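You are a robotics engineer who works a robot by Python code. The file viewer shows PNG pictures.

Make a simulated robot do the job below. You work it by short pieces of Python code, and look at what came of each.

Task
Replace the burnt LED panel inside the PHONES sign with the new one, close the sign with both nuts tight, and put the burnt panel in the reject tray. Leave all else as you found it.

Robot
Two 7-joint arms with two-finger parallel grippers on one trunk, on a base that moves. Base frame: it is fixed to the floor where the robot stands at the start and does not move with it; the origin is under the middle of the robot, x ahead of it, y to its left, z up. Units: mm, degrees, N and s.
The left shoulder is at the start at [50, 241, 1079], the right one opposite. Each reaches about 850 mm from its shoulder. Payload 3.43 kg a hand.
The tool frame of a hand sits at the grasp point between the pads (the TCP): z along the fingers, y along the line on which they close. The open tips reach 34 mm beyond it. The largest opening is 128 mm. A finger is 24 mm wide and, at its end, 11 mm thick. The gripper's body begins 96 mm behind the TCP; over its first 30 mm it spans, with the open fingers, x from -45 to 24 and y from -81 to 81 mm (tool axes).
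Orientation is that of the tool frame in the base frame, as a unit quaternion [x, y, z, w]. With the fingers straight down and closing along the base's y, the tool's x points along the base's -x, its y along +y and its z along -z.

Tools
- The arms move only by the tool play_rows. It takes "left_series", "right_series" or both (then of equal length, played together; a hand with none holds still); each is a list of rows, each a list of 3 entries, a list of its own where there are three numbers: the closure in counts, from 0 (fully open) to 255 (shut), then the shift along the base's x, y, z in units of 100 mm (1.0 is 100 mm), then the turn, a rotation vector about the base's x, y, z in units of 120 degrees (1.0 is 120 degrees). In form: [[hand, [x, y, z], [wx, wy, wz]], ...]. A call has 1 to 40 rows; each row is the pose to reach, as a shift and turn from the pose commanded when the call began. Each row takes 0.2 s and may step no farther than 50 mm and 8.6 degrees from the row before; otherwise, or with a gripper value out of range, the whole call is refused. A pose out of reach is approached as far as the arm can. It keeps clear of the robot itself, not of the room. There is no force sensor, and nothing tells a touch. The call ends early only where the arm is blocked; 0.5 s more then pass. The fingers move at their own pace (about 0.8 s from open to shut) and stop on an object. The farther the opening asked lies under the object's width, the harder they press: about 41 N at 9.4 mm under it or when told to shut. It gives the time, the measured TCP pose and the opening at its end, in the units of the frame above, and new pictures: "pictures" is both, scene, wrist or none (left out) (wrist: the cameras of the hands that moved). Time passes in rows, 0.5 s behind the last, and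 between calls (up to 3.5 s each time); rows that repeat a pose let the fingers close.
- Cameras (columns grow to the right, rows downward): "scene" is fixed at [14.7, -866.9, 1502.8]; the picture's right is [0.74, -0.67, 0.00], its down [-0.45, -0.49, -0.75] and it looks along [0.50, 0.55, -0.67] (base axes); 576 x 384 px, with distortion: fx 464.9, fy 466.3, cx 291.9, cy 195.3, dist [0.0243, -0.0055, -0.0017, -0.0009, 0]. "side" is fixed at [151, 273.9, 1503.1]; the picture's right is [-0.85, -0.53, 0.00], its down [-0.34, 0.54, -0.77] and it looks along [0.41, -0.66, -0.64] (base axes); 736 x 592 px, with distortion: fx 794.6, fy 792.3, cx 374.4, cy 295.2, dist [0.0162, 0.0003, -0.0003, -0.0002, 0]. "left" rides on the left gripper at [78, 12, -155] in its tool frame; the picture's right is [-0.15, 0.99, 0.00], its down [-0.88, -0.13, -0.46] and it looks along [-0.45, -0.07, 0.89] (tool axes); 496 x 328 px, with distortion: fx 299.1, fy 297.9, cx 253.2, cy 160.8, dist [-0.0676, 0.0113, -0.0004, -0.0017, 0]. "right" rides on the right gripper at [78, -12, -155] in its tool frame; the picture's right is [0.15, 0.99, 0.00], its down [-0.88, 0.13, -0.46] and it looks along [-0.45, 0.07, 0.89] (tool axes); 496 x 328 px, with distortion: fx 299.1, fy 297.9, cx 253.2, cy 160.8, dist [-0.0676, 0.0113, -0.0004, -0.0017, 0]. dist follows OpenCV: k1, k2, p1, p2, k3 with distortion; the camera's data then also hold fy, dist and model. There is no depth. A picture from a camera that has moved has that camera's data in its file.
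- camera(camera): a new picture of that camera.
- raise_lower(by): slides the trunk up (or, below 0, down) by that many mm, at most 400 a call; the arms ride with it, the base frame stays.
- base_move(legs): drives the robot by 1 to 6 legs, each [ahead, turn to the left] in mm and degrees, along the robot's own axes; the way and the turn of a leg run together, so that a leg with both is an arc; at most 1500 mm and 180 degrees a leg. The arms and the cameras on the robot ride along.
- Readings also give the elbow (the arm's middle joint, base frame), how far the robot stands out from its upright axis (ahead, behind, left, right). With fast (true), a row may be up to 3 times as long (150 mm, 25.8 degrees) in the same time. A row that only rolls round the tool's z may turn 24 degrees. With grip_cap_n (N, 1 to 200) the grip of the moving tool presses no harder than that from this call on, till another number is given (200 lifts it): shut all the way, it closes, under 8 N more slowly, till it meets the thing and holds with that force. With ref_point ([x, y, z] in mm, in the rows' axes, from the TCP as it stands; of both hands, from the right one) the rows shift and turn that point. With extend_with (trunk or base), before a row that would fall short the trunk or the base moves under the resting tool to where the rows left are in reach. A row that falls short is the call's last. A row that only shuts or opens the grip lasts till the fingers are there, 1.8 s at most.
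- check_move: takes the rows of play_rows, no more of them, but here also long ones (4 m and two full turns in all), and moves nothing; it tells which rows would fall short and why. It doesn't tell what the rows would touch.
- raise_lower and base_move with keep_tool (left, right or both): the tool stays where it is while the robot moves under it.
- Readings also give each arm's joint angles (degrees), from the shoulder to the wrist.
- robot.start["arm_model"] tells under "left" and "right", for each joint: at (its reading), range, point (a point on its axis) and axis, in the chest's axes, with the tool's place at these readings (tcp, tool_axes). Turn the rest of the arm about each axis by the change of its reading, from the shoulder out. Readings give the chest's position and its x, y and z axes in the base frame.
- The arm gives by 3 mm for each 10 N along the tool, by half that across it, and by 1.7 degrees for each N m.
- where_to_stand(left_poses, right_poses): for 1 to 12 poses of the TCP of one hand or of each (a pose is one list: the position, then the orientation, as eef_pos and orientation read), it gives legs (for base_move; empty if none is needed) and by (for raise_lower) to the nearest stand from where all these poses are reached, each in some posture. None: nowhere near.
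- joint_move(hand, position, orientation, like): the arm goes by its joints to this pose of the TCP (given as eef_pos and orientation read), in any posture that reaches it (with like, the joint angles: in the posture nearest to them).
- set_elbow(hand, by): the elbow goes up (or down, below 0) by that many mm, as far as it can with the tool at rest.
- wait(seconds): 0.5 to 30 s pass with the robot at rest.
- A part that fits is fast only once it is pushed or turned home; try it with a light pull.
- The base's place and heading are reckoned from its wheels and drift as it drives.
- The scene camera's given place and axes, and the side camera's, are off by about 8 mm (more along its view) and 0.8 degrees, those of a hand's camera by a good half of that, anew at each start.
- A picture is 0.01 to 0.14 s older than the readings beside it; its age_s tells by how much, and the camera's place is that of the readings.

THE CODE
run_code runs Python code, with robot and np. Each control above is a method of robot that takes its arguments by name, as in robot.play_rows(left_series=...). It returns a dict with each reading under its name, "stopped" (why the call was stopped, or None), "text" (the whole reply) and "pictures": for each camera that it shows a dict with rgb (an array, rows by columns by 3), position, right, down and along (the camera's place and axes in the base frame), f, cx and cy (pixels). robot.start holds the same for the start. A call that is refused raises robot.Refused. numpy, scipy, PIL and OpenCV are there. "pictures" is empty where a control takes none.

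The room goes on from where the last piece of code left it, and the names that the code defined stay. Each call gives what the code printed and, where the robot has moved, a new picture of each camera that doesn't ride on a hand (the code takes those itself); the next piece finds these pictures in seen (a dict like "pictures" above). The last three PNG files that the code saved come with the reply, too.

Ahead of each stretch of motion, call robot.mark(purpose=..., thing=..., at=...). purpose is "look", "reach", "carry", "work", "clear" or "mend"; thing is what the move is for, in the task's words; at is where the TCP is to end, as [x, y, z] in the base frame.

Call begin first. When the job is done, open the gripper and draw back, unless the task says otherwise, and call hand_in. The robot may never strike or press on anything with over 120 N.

Request:
begin()

```text
The code runs in /workdir/runs/start0.
time: 0.0
left_eef_pos: [436.4, 57.8, 1074.7]
left_orientation: [0.0, 1.0, 0.0, 0.0]
left_finger_gap: 128.2
left_joint angles: [109.1, 16.2, -72.7, 81.8, -73.5, 114.2, -108.0]
left_elbow: [333.0, 310.1, 1187.0]
right_eef_pos: [353.9, -262.7, 1097.4]
right_orientation: [0.001, 1.0, -0.001, 0.0]
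right_finger_gap: 127.7
right_joint angles: [-12.8, 136.5, 40.1, 106.5, 138.9, -92.9, 40.2]
right_elbow: [115.4, -444.6, 1302.5]
trunk travel left (down, up): [-250.0, 151.0]
robot x, y, heading: [-3.6, 1.8, 0.1]
stands out: [482.0, 280.0, 378.0, 520.0]
chest position: [0.2, 0.9, 1078.6]
chest axes: [[1.0, 0.0, 0.0], [0.0, 1.0, 0.0], [0.0, 0.0, 1.0]]
at 0 s; pictures: scene, side
```

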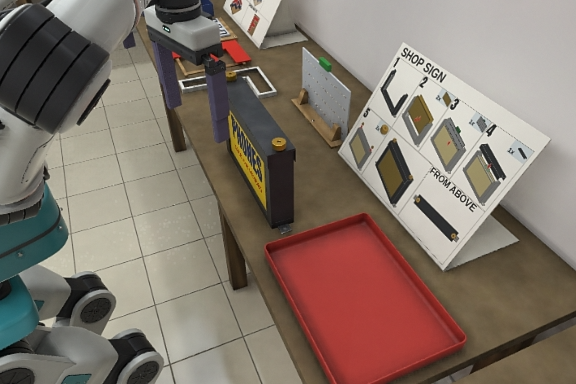

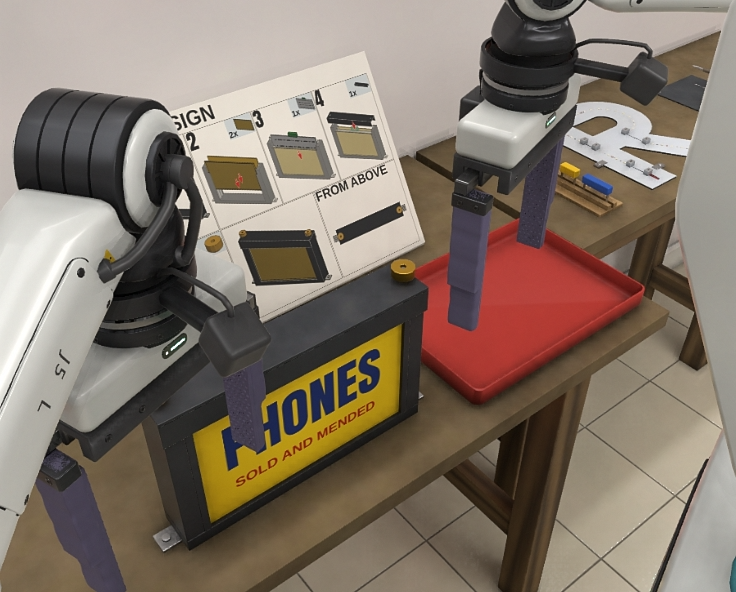

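```python
from PIL import Image
import cv2, json
print(robot.start.keys())
print(robot.start['text'])
print(robot.start['arm_model'])
P={}
for c in ['scene','side','left','right']:
    r=robot.camera(camera=c)
    P[c]=r['pictures'][c]
    print(c,{k:v for k,v in P[c].items() if k!='rgb'})
def save(img,name,s=2,box=None):
    im=Image.fromarray(img)
    if box: im=im.crop(box)
    im=im.resize((int(im.width*s),int(im.height*s)),Image.LANCZOS)
    im.save(name)
save(P['scene']['rgb'],'a.png',3)
save(P['left']['rgb'],'b.png',2.5)
save(P['right']['rgb'],'c.png',2.5)
```

```text
dict_keys(['stopped', 'text', 'time', 'left_eef_pos', 'left_orientation', 'left_finger_gap', 'left_joint angles', 'left_elbow', 'right_eef_pos', 'right_orientation', 'right_finger_gap', 'right_joint angles', 'right_elbow', 'trunk travel left (down, up)', 'robot x, y, heading', 'stands out', 'chest position', 'chest axes', 'pictures', 'arm_model'])
time: 0.0
left_eef_pos: [436.4, 57.8, 1074.7]
left_orientation: [0.0, 1.0, 0.0, 0.0]
left_finger_gap: 128.2
left_joint angles: [109.1, 16.2, -72.7, 81.8, -73.5, 114.2, -108.0]
left_elbow: [333.0, 310.1, 1187.0]
right_eef_pos: [353.9, -262.7, 1097.4]
right_orientation: [0.001, 1.0, -0.001, 0.0]
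right_finger_gap: 127.7
right_joint angles: [-12.8, 136.5, 40.1, 106.5, 138.9, -92.9, 40.2]
right_elbow: [115.4, -444.6, 1302.5]
trunk travel left (down, up): [-250.0, 151.0]
robot x, y, heading: [-3.6, 1.8, 0.1]
stands out: [482.0, 280.0, 378.0, 520.0]
chest position: [0.2, 0.9, 1078.6]
chest axes: [[1.0, 0.0, 0.0], [0.0, 1.0, 0.0], [0.0, 0.0, 1.0]]
{'left': {'at': [109.12, 16.23, -72.71, 81.77, -73.54, 114.17, -108.04], 'range': [[-66.0, 170.0], [-23.0, 147.0], [-147.0, 147.0], [2.0, 144.0], [-164.0, 164.0], [-115.0, 115.0], [-172.0, 172.0]], 'point': [[50.0, 176.7, 0.0], [50.0, 241.1, 0.0], [134.4, 267.1, 29.2], [334.3, 309.5, 104.9], [379.0, 234.4, 149.3], [436.8, 57.5, 232.9], [436.8, 57.4, 177.9]], 'axis': [[0.0, -1.0, 0.0], [-0.3276, 0.0, 0.9448], [-0.9072, -0.2795, -0.3145], [0.3913, -0.2853, -0.8749], [-0.2832, 0.8673, -0.4095], [0.9506, 0.3104, 0.0], [0.0, 0.0001, 1.0]], 'slides': [False, False, False, False, False, False, False], 'tcp': [436.8, 57.4, -3.1], 'tool_axes': [[-1.0, -0.0007, 0.0], [-0.0007, 1.0, -0.0001], [0.0, -0.0001, -1.0]]}, 'right': {'at': [-12.78, 136.47, 40.1, 106.51, 138.89, -92.93, 40.19], 'range': [[-66.0, 170.0], [-23.0, 147.0], [-147.0, 147.0], [2.0, 144.0], [-164.0, 164.0], [-115.0, 115.0], [-172.0, 172.0]], 'point': [[50.0, -176.8, 0.0], [50.0, -241.2, 0.0], [64.9, -305.2, 65.8], [116.6, -445.3, 224.4], [197.8, -394.1, 244.5], [353.6, -262.8, 255.0], [353.6, -262.8, 200.0]], 'axis': [[0.0, -1.0, 0.0], [-0.9752, 0.0, 0.2213], [0.1604, -0.6888, 0.707], [-0.5116, 0.5545, 0.6563], [0.7637, 0.6435, 0.0516], [0.6444, -0.7647, 0.0005], [0.0007, -0.0001, -1.0]], 'slides': [False, False, False, False, False, False, False], 'tcp': [353.7, -262.8, 19.0], 'tool_axes': [[-1.0, 0.0012, -0.0007], [0.0012, 1.0, -0.0001], [0.0007, -0.0001, -1.0]]}}
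scene {'position': array([  14.7, -866.9, 1502.8]), 'right': array([ 0.742 , -0.6704,  0.    ]), 'down': array([-0.4467, -0.4944, -0.7457]), 'along': array([ 0.4999,  0.5533, -0.6663]), 'f': 464.9, 'cx': 291.9, 'cy': 195.3, 'fy': 466.3, 'dist': array([ 0.0243, -0.0055, -0.0017, -0.0009,  0.    ]), 'model': 'radial', 'age_s': 0.102}
side {'position': array([ 151. ,  273.9, 1503.1]), 'right': array([-0.8484, -0.5293,  0.    ]), 'down': array([-0.3362,  0.5389, -0.7724]), 'along': array([ 0.4089, -0.6553, -0.6352]), 'f': 794.6, 'cx': 374.4, 'cy': 295.2, 'fy': 792.3, 'dist': array([ 0.0162,  0.0003, -0.0003, -0.0002,  0.    ]), 'model': 'radial', 'age_s': 0.057}
left {'position': array([ 358.7,   68.8, 1228.3]), 'right': array([0.1455, 0.9893, 0.    ]), 'down': array([ 0.8803, -0.1295,  0.4564]), 'along': array([ 0.4516, -0.0663, -0.8898]), 'f': 299.1, 'cx': 253.2, 'cy': 160.8, 'fy': 297.9, 'dist': array([-0.0676,  0.0113, -0.0004, -0.0017,  0.    ]), 'model': 'radial', 'age_s': 0.044}
right {'position': array([ 275.8, -275.4, 1253.3]), 'right': array([-0.1456,  0.9893,  0.0018]), 'down': array([0.8798, 0.1286, 0.4577]), 'along': array([ 0.4526,  0.0683, -0.8891]), 'f': 299.1, 'cx': 253.2, 'cy': 160.8, 'fy': 297.9, 'dist': array([-0.0676,  0.0113, -0.0004, -0.0017,  0.    ]), 'model': 'radial', 'age_s': 0.03}
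at 0 s; pictures: a.png, b.png, c.png
```

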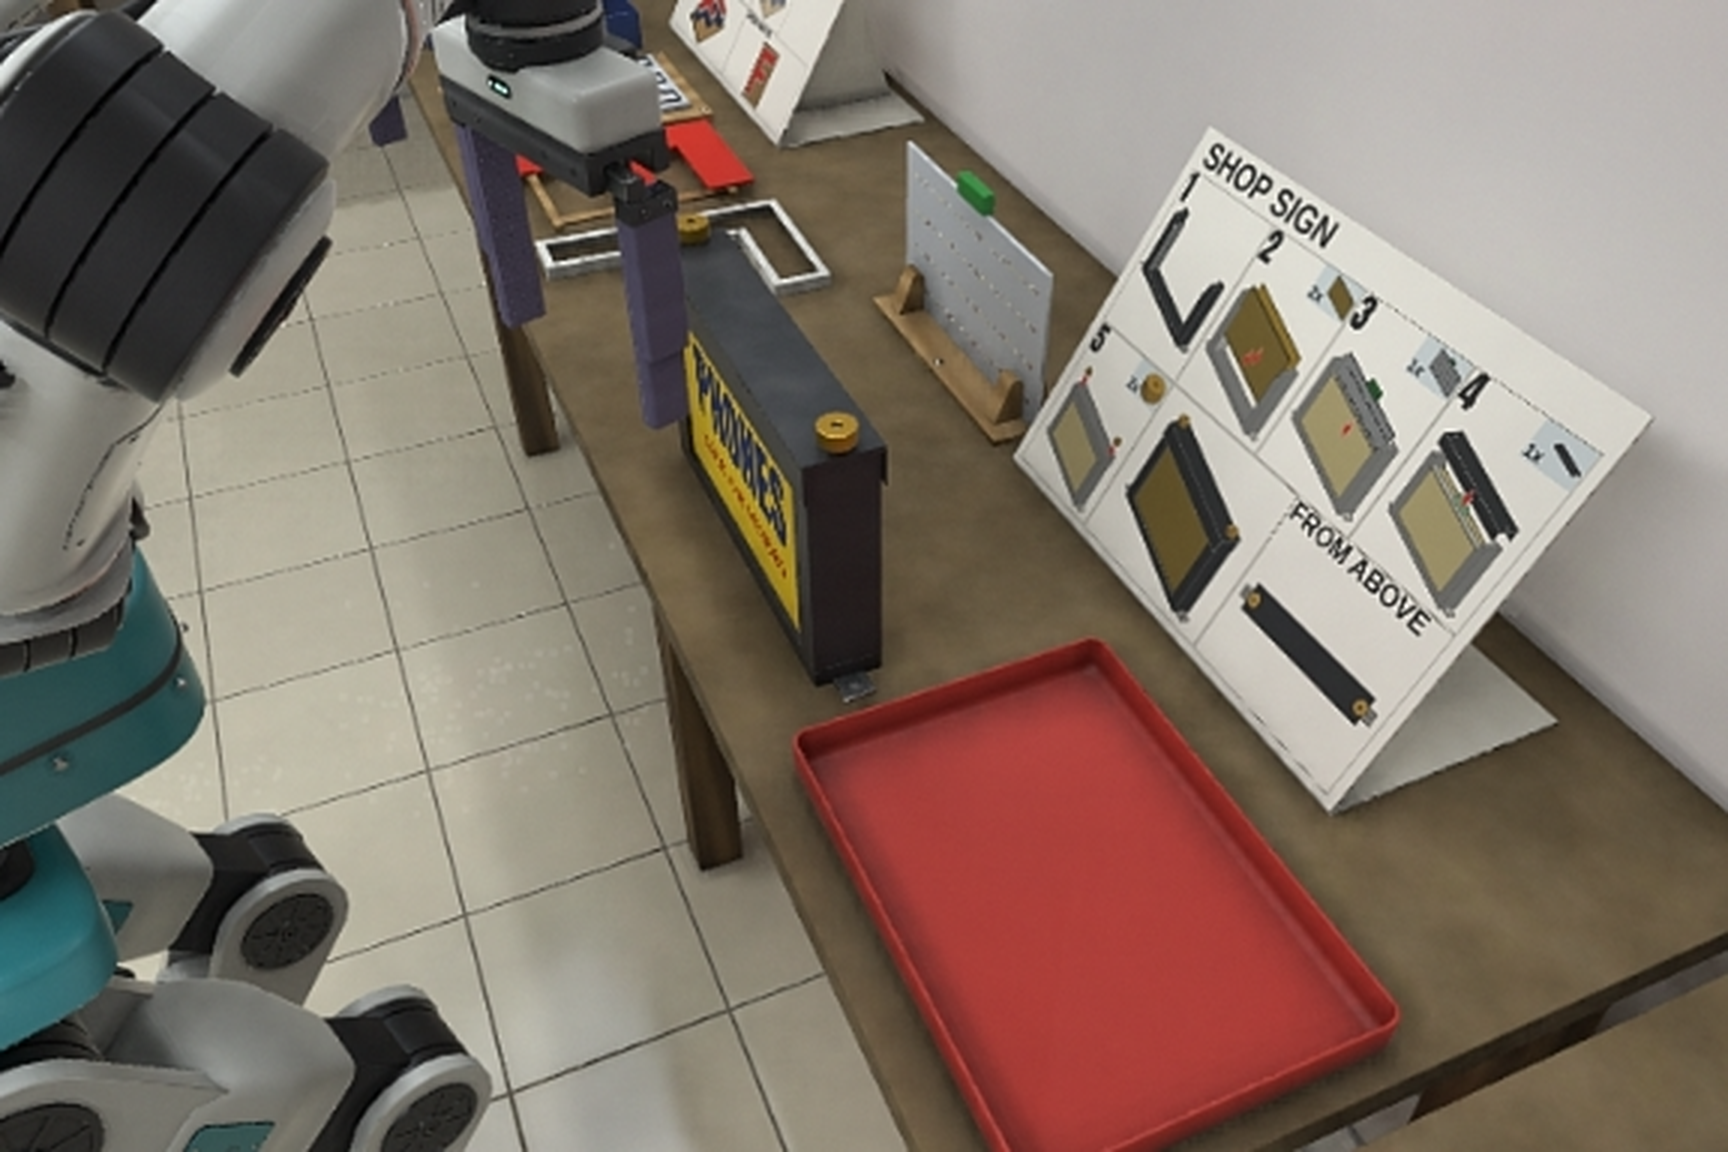

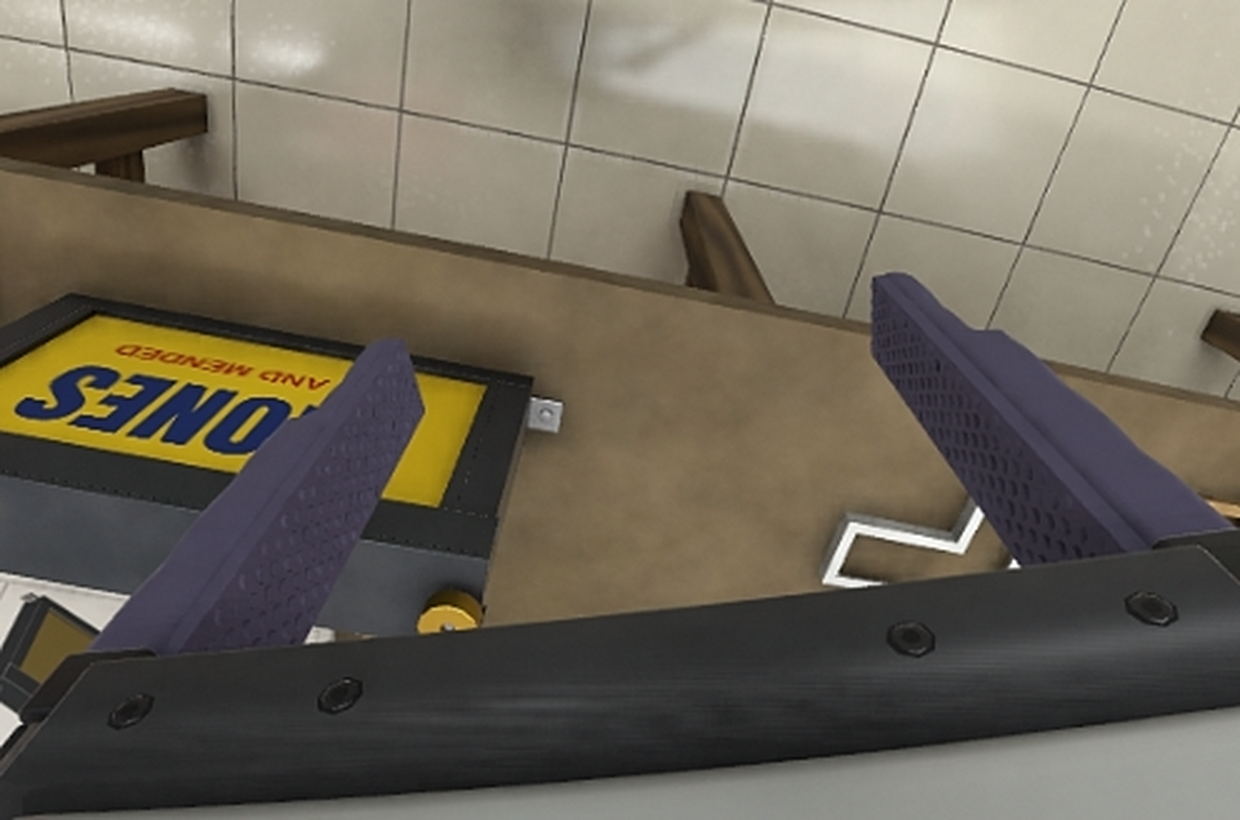

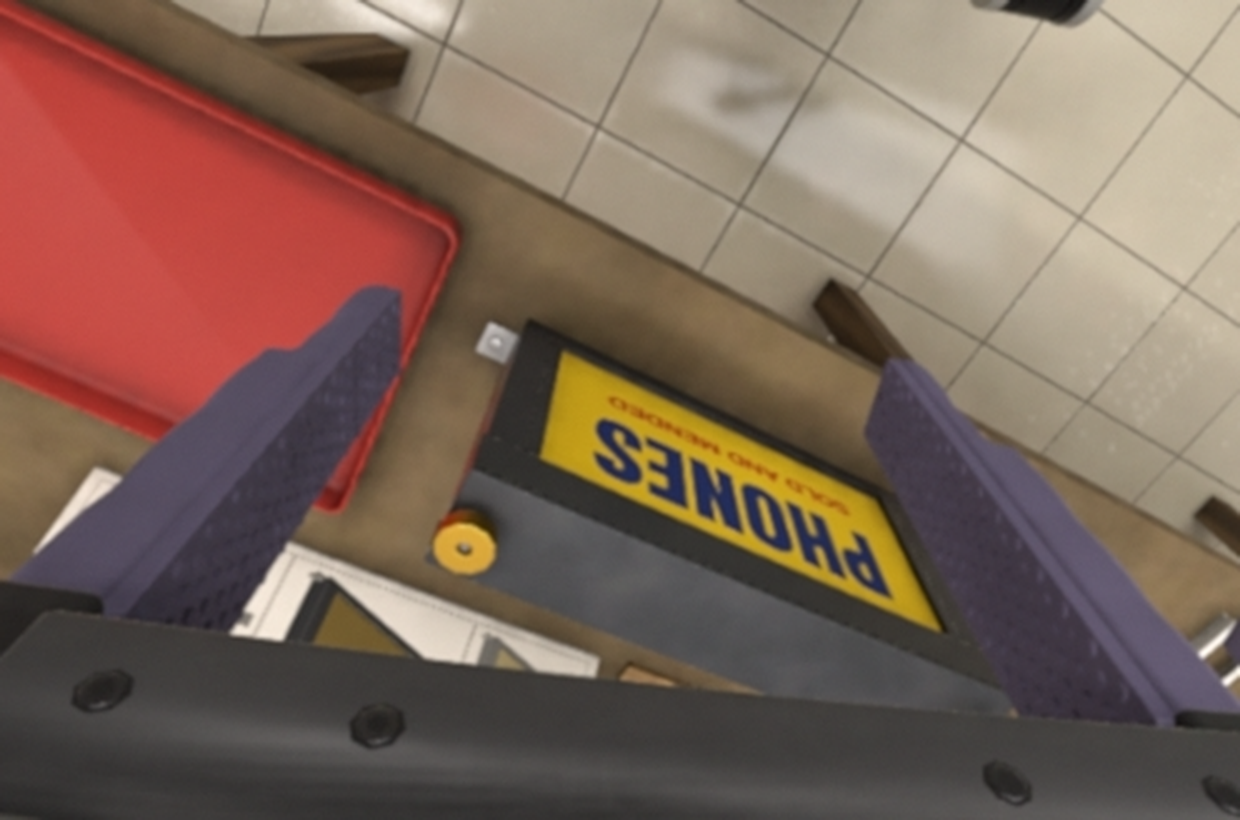

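```python
save(P['side']['rgb'],'a.png',2.4)
save(P['side']['rgb'],'b.png',5,(160,40,440,330))
save(P['scene']['rgb'],'c.png',6,(325,30,565,280))
```

```text
at 0 s; pictures: a.png, b.png, c.png
```

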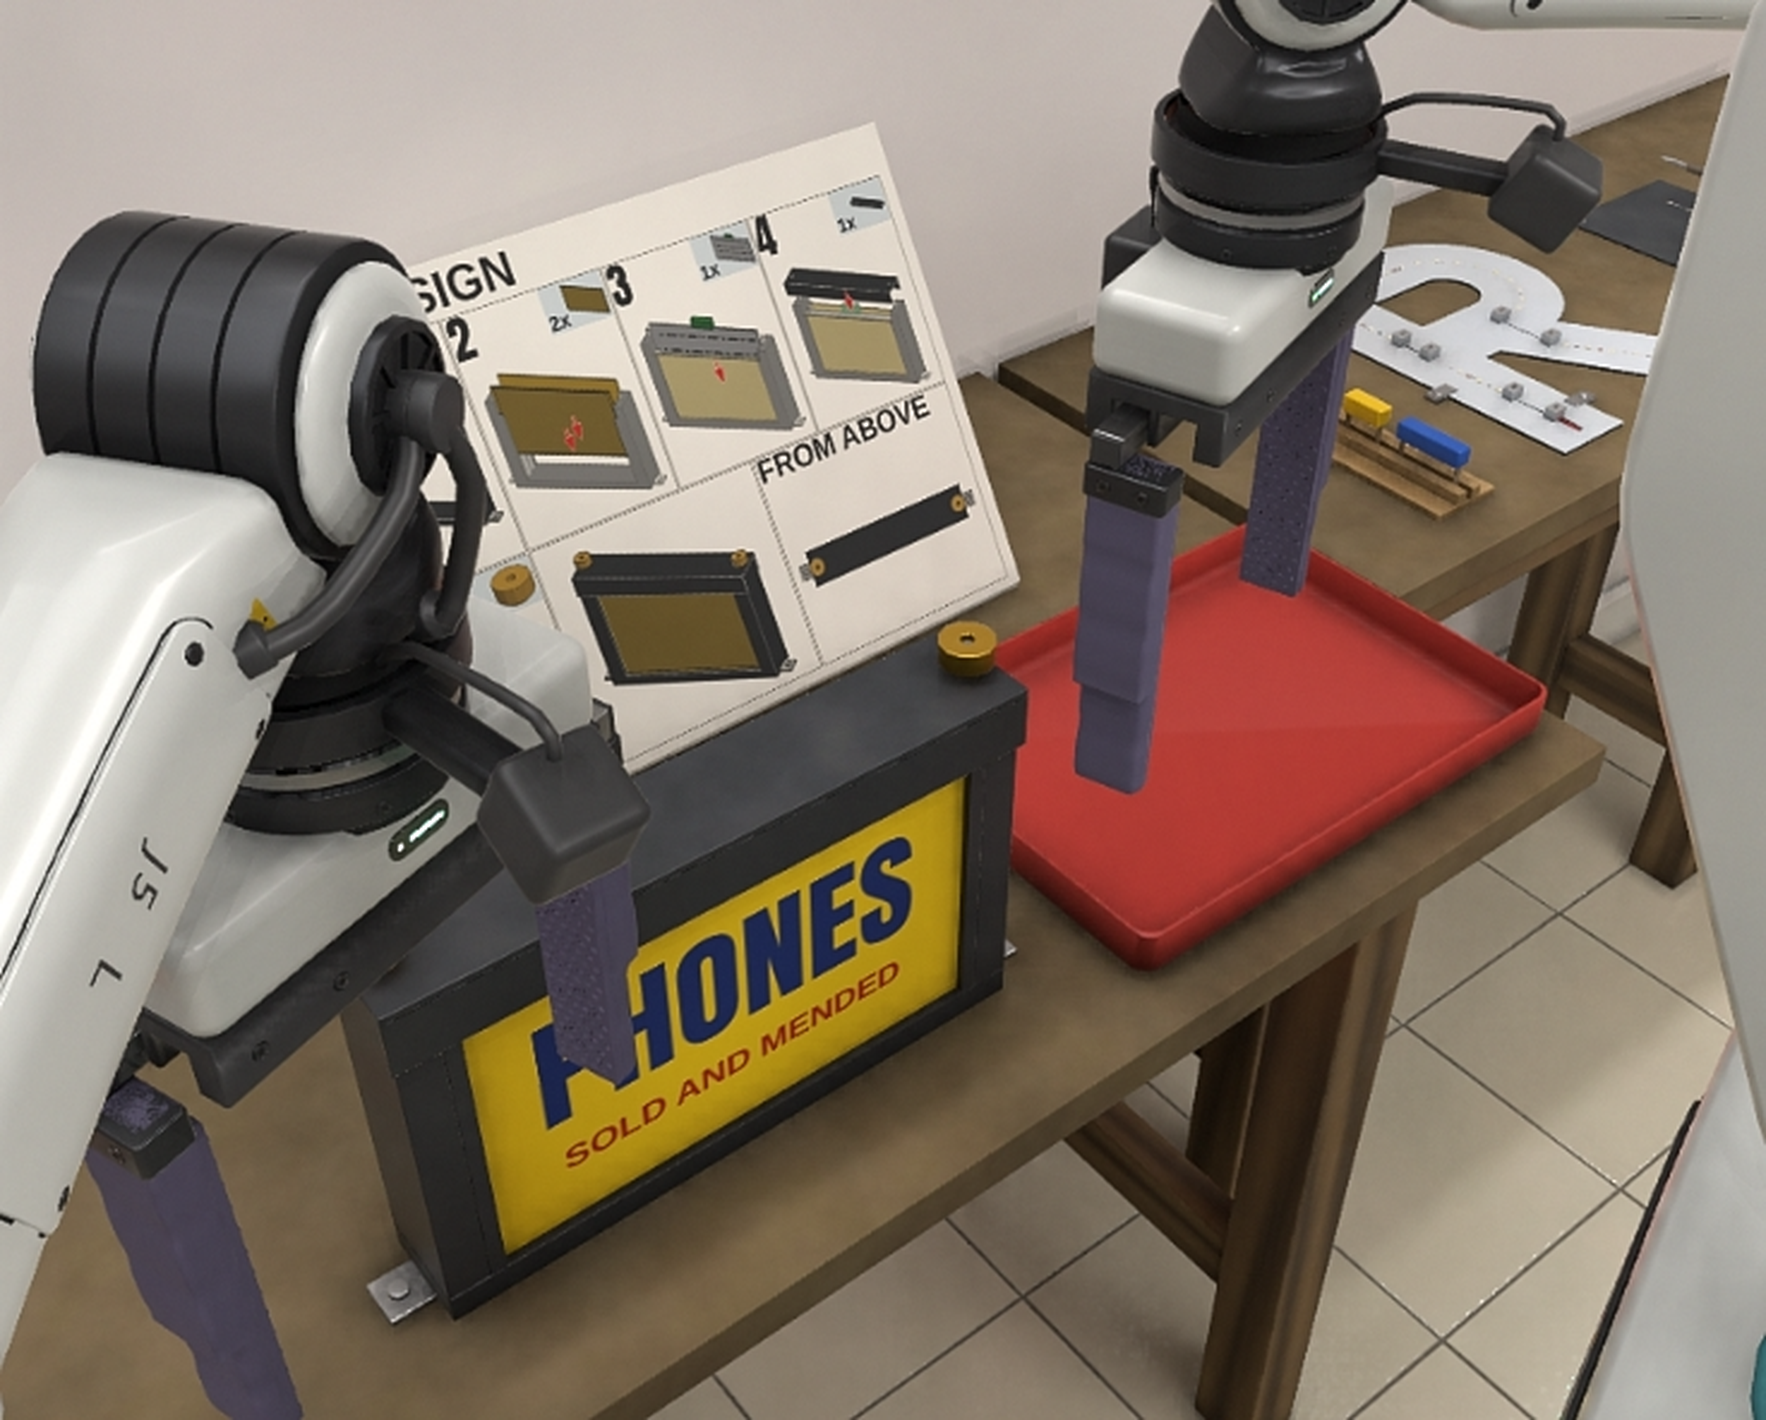

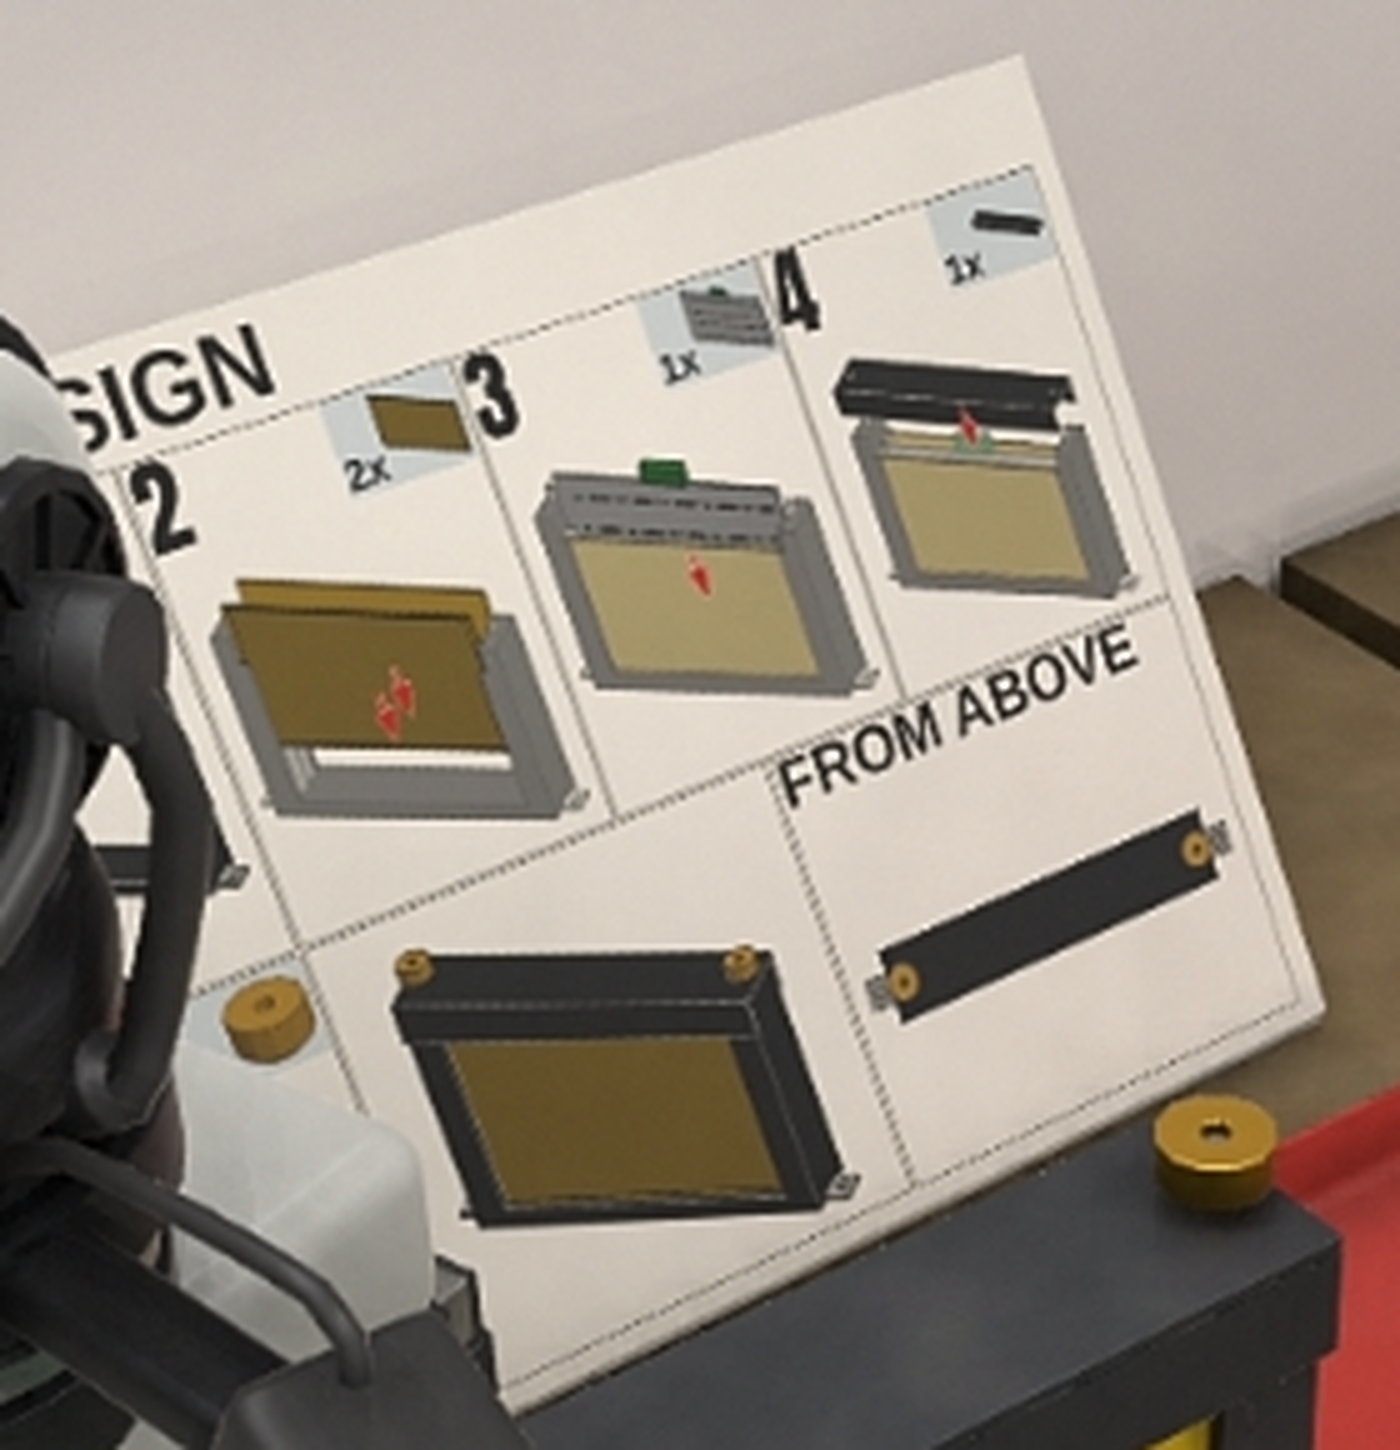

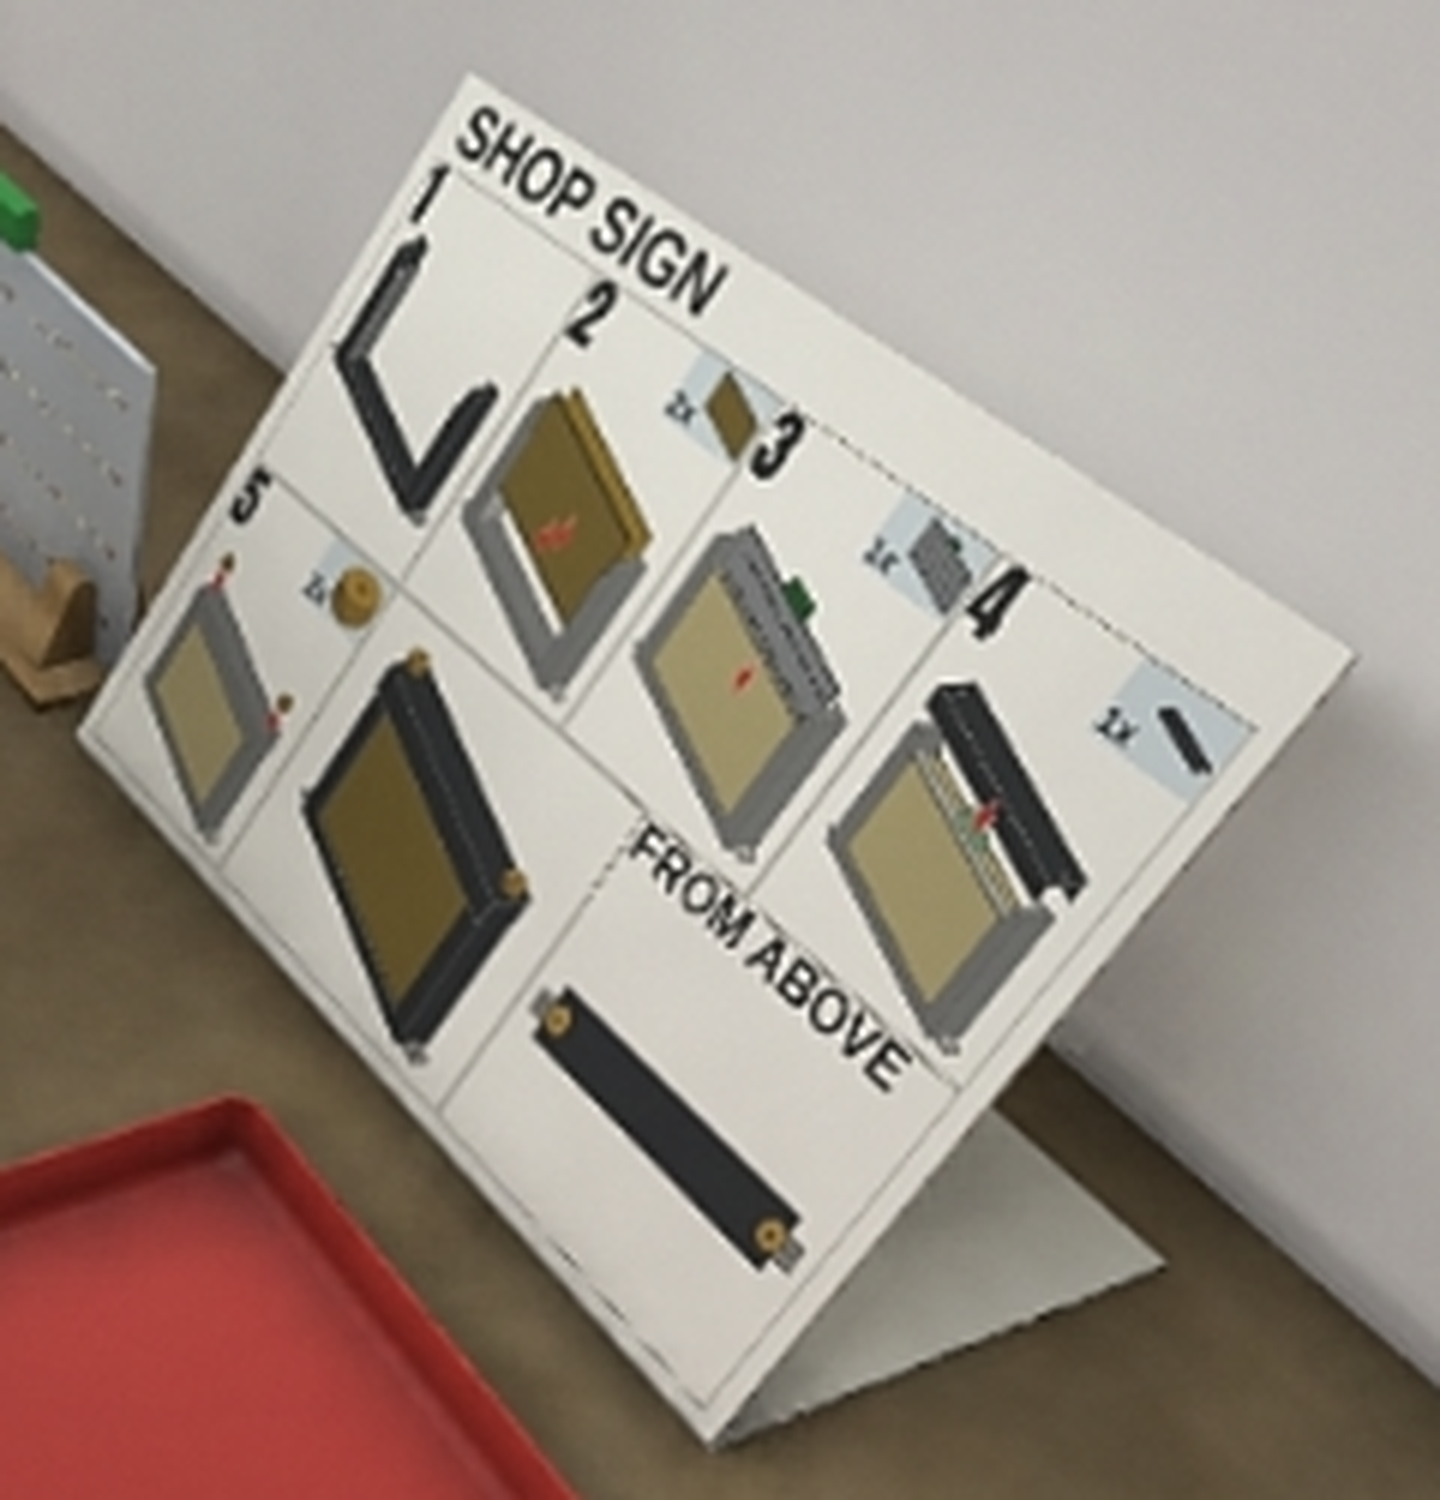

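```python
from scipy.spatial.transform import Rotation as Rot
from scipy.optimize import least_squares
from PIL import ImageDraw
np.set_printoptions(precision=2,suppress=True,linewidth=160)
def Kof(p): return np.array([[p['f'],0,p['cx']],[0,p.get('fy',p['f']),p['cy']],[0,0,1.]])
def Rof(p):
    M=np.array([p['right'],p['down'],p['along']],float).T
    U,_,Vt=np.linalg.svd(M); return U@Vt
def ray(p,uv):
    x=cv2.undistortPointsIter(np.array([[uv]],float),Kof(p),np.array(p['dist'],float),None,None,(3,50,1e-10))[0,0]
    d=Rof(p)@np.array([x[0],x[1],1.]); return np.array(p['position'],float),d/np.linalg.norm(d)
def proj(p,X):
    X=np.atleast_2d(np.array(X,float)); Xc=(X-p['position'])@Rof(p)
    uv,_=cv2.projectPoints(Xc,np.zeros(3),np.zeros(3),Kof(p),np.array(p['dist'],float)); return uv[:,0].squeeze()
def tri(obs):
    A=np.zeros((3,3));b=np.zeros(3)
    for p,uv in obs:
        o,d=ray(p,uv);M=np.eye(3)-np.outer(d,d);A+=M;b+=M@o
    X=np.linalg.solve(A,b)
    return X,[np.round(proj(p,X)-uv,1).tolist() for p,uv in obs]
def onz(p,uv,z):
    o,d=ray(p,uv); return o+d*(z-o[2])/d[2]
def px(x,y,s,ox=0,oy=0): return ((x+.5)/s-.5+ox,(y+.5)/s-.5+oy)
S,D,L,R=P['scene'],P['side'],P['left'],P['right']
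pts={
'nutR':[(S,px(837,428,3)),(D,px(967,639,2.4)),(R,px(464,548,2.5))],
'nutL':[(S,px(692,222,3)),(L,px(448,626,2.5))],
'footL':[(L,px(545,414,2.5)),(D,px(400,1290,2.4))],
'footR':[(R,px(496,342,2.5)),(S,px(853,686,3))],
'covFR':[(R,px(471,469,2.5)),(S,px(803,467,3)),(D,px(1026,689,2.4))],
'covFL':[(L,px(490,560,2.5)),(D,px(381,1022,2.4))],
'botFR':[(R,px(528,320,2.5)),(S,px(815,684,3)),(D,px(1002,988,2.4))],
'botFL':[(L,px(533,376,2.5)),(D,px(455,1318,2.4))],
'trayFL':[(R,px(458,232,2.5)),(S,px(797,738,3)),(D,px(1145,940,2.4))],
'trayFR':[(S,px(1393,1015,3)),(D,px(1260,523,2.4))],
'cardBR':[(S,px(1332,812,3)),(D,px(1019,582,2.4))],
'cardTR':[(S,px(1653,416,3)),(D,px(875,123,2.4))],
}
for k,v in pts.items(): print(k,*tri(v))
```

```text
nutR [ 483.43 -315.13  992.19] [[1.5, -0.8], [-0.3, -3.1], [3.4, -4.9]]
nutL [570.13 -40.71 995.72] [[-0.1, 0.1], [-0.0, 0.4]]
footL [600.5  -29.35 757.03] [[0.9, 1.3], [2.6, 0.7]]
footR [ 476.17 -337.16  784.37] [[1.0, -3.0], [2.0, -1.6]]
covFR [ 453.63 -316.21  975.98] [[3.6, -4.3], [1.4, -0.3], [-0.5, -3.4]]
covFL [567.46 -28.37 958.28] [[0.0, 0.6], [0.6, 0.6]]
botFR [ 458.4  -315.1   778.29] [[2.6, -3.5], [1.8, -0.4], [-1.1, -2.8]]
botFL [567.94 -30.5  760.72] [[1.1, 1.3], [2.8, 0.4]]
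trayFL [ 401.67 -361.98  800.63] [[1.6, -1.9], [1.2, -0.3], [-0.3, -1.2]]
trayFR [ 509.58 -745.14  800.46] [[-2.0, 2.1], [-2.0, -2.3]]
cardBR [ 626.94 -631.73  777.07] [[-1.6, 1.8], [-1.8, -2.4]]
cardTR [ 765.23 -676.88 1045.66] [[-2.9, 3.9], [-2.1, -4.9]]
at 0 s; pictures: none, as the robot has not moved
```

```python
def grid(img,name,box,s,step=10,marks=None,gamma=1.0,ret=False):
    a=img if gamma==1 else (255*(img/255.)**gamma).astype(np.uint8)
    im=Image.fromarray(a).crop(box); im=im.resize((im.width*s,im.height*s),Image.BICUBIC)
    d=ImageDraw.Draw(im)
    for u in range((box[0]+step-1)//step*step,box[2],step):
        x=(u-box[0]+.5)*s; d.line([(x,0),(x,8)],fill=(0,255,255)); d.text((x+2,8),str(u),fill=(0,255,255))
        for v in range((box[1]+step-1)//step*step,box[3],step):
            y=(v-box[1]+.5)*s; d.point([(x,y),(x+1,y),(x,y+1),(x-1,y),(x,y-1)],fill=(0,255,255))
    for v in range((box[1]+step-1)//step*step,box[3],step):
        y=(v-box[1]+.5)*s; d.line([(0,y),(8,y)],fill=(0,255,255)); d.text((10,y-5),str(v),fill=(0,255,255))
    if marks is not None:
        for u,v in np.atleast_2d(marks):
            x=(u-box[0]+.5)*s;y=(v-box[1]+.5)*s; d.ellipse([x-2,y-2,x+2,y+2],fill=(255,0,255))
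    if ret: return im
    im.save(name)
def tips(r,h):
    p=np.array(r[h+'_eef_pos']);Rm=Rot.from_quat(r[h+'_orientation']).as_matrix();g=r[h+'_finger_gap']/2
    return np.array([p+Rm@np.array([x,s*y,34]) for s in(-1,1) for y in(g,g+11) for x in(-12,12)])
st=robot.start
T=np.vstack([tips(st,'left'),tips(st,'right')])
grid(S['rgb'],'a.png',(110,20,370,250),6,marks=proj(S,T),gamma=.7)
grid(D['rgb'],'b.png',(200,200,580,470),4,20,marks=proj(D,T),gamma=.7)
a=grid(L['rgb'],'',(120,90,420,200),5,marks=proj(L,T[:8]),gamma=.7,ret=True)
b=grid(R['rgb'],'',(120,90,420,200),5,marks=proj(R,T[8:]),gamma=.7,ret=True)
Image.fromarray(np.vstack([a,b])).save('c.png')
for n,uv in dict(tab=px(976,185,3),tl=px(910,142,3),tr=px(1052,274,3)).items():
    print(n,[onz(S,uv,z) for z in (940,960,980)])
for n,uv in dict(sl=px(875,300,3),sr=px(997,443,3),cardBL=px(1014,460,3),edge1=px(650,590,3),edge2=px(905,1150,3),back=px(1728,800,3),right=px(1728,935,3)).items():
    print(n,onz(S,uv,778))
```

```text
tab [array([860.55, -62.47, 940.  ]), array([830.49, -91.05, 960.  ]), array([ 800.43, -119.64,  980.  ])]
tl [array([877.22,  41.12, 940.  ]), array([846.57,   8.86, 960.  ]), array([815.92, -23.41, 980.  ])]
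tr [array([ 794.46, -214.57,  940.  ]), array([ 766.75, -237.75,  960.  ]), array([ 739.04, -260.93,  980.  ])]
sl [847.82  57.69 778.  ]
sr [ 764.23 -195.39  778.  ]
cardBL [ 757.28 -222.7   778.  ]
edge1 [ 425.3  -149.64  778.  ]
edge2 [ 266.47 -611.06  778.  ]
back [ 834.74 -800.32  778.  ]
right [ 729.33 -846.11  778.  ]
at 0 s; pictures: a.png, b.png, c.png
```

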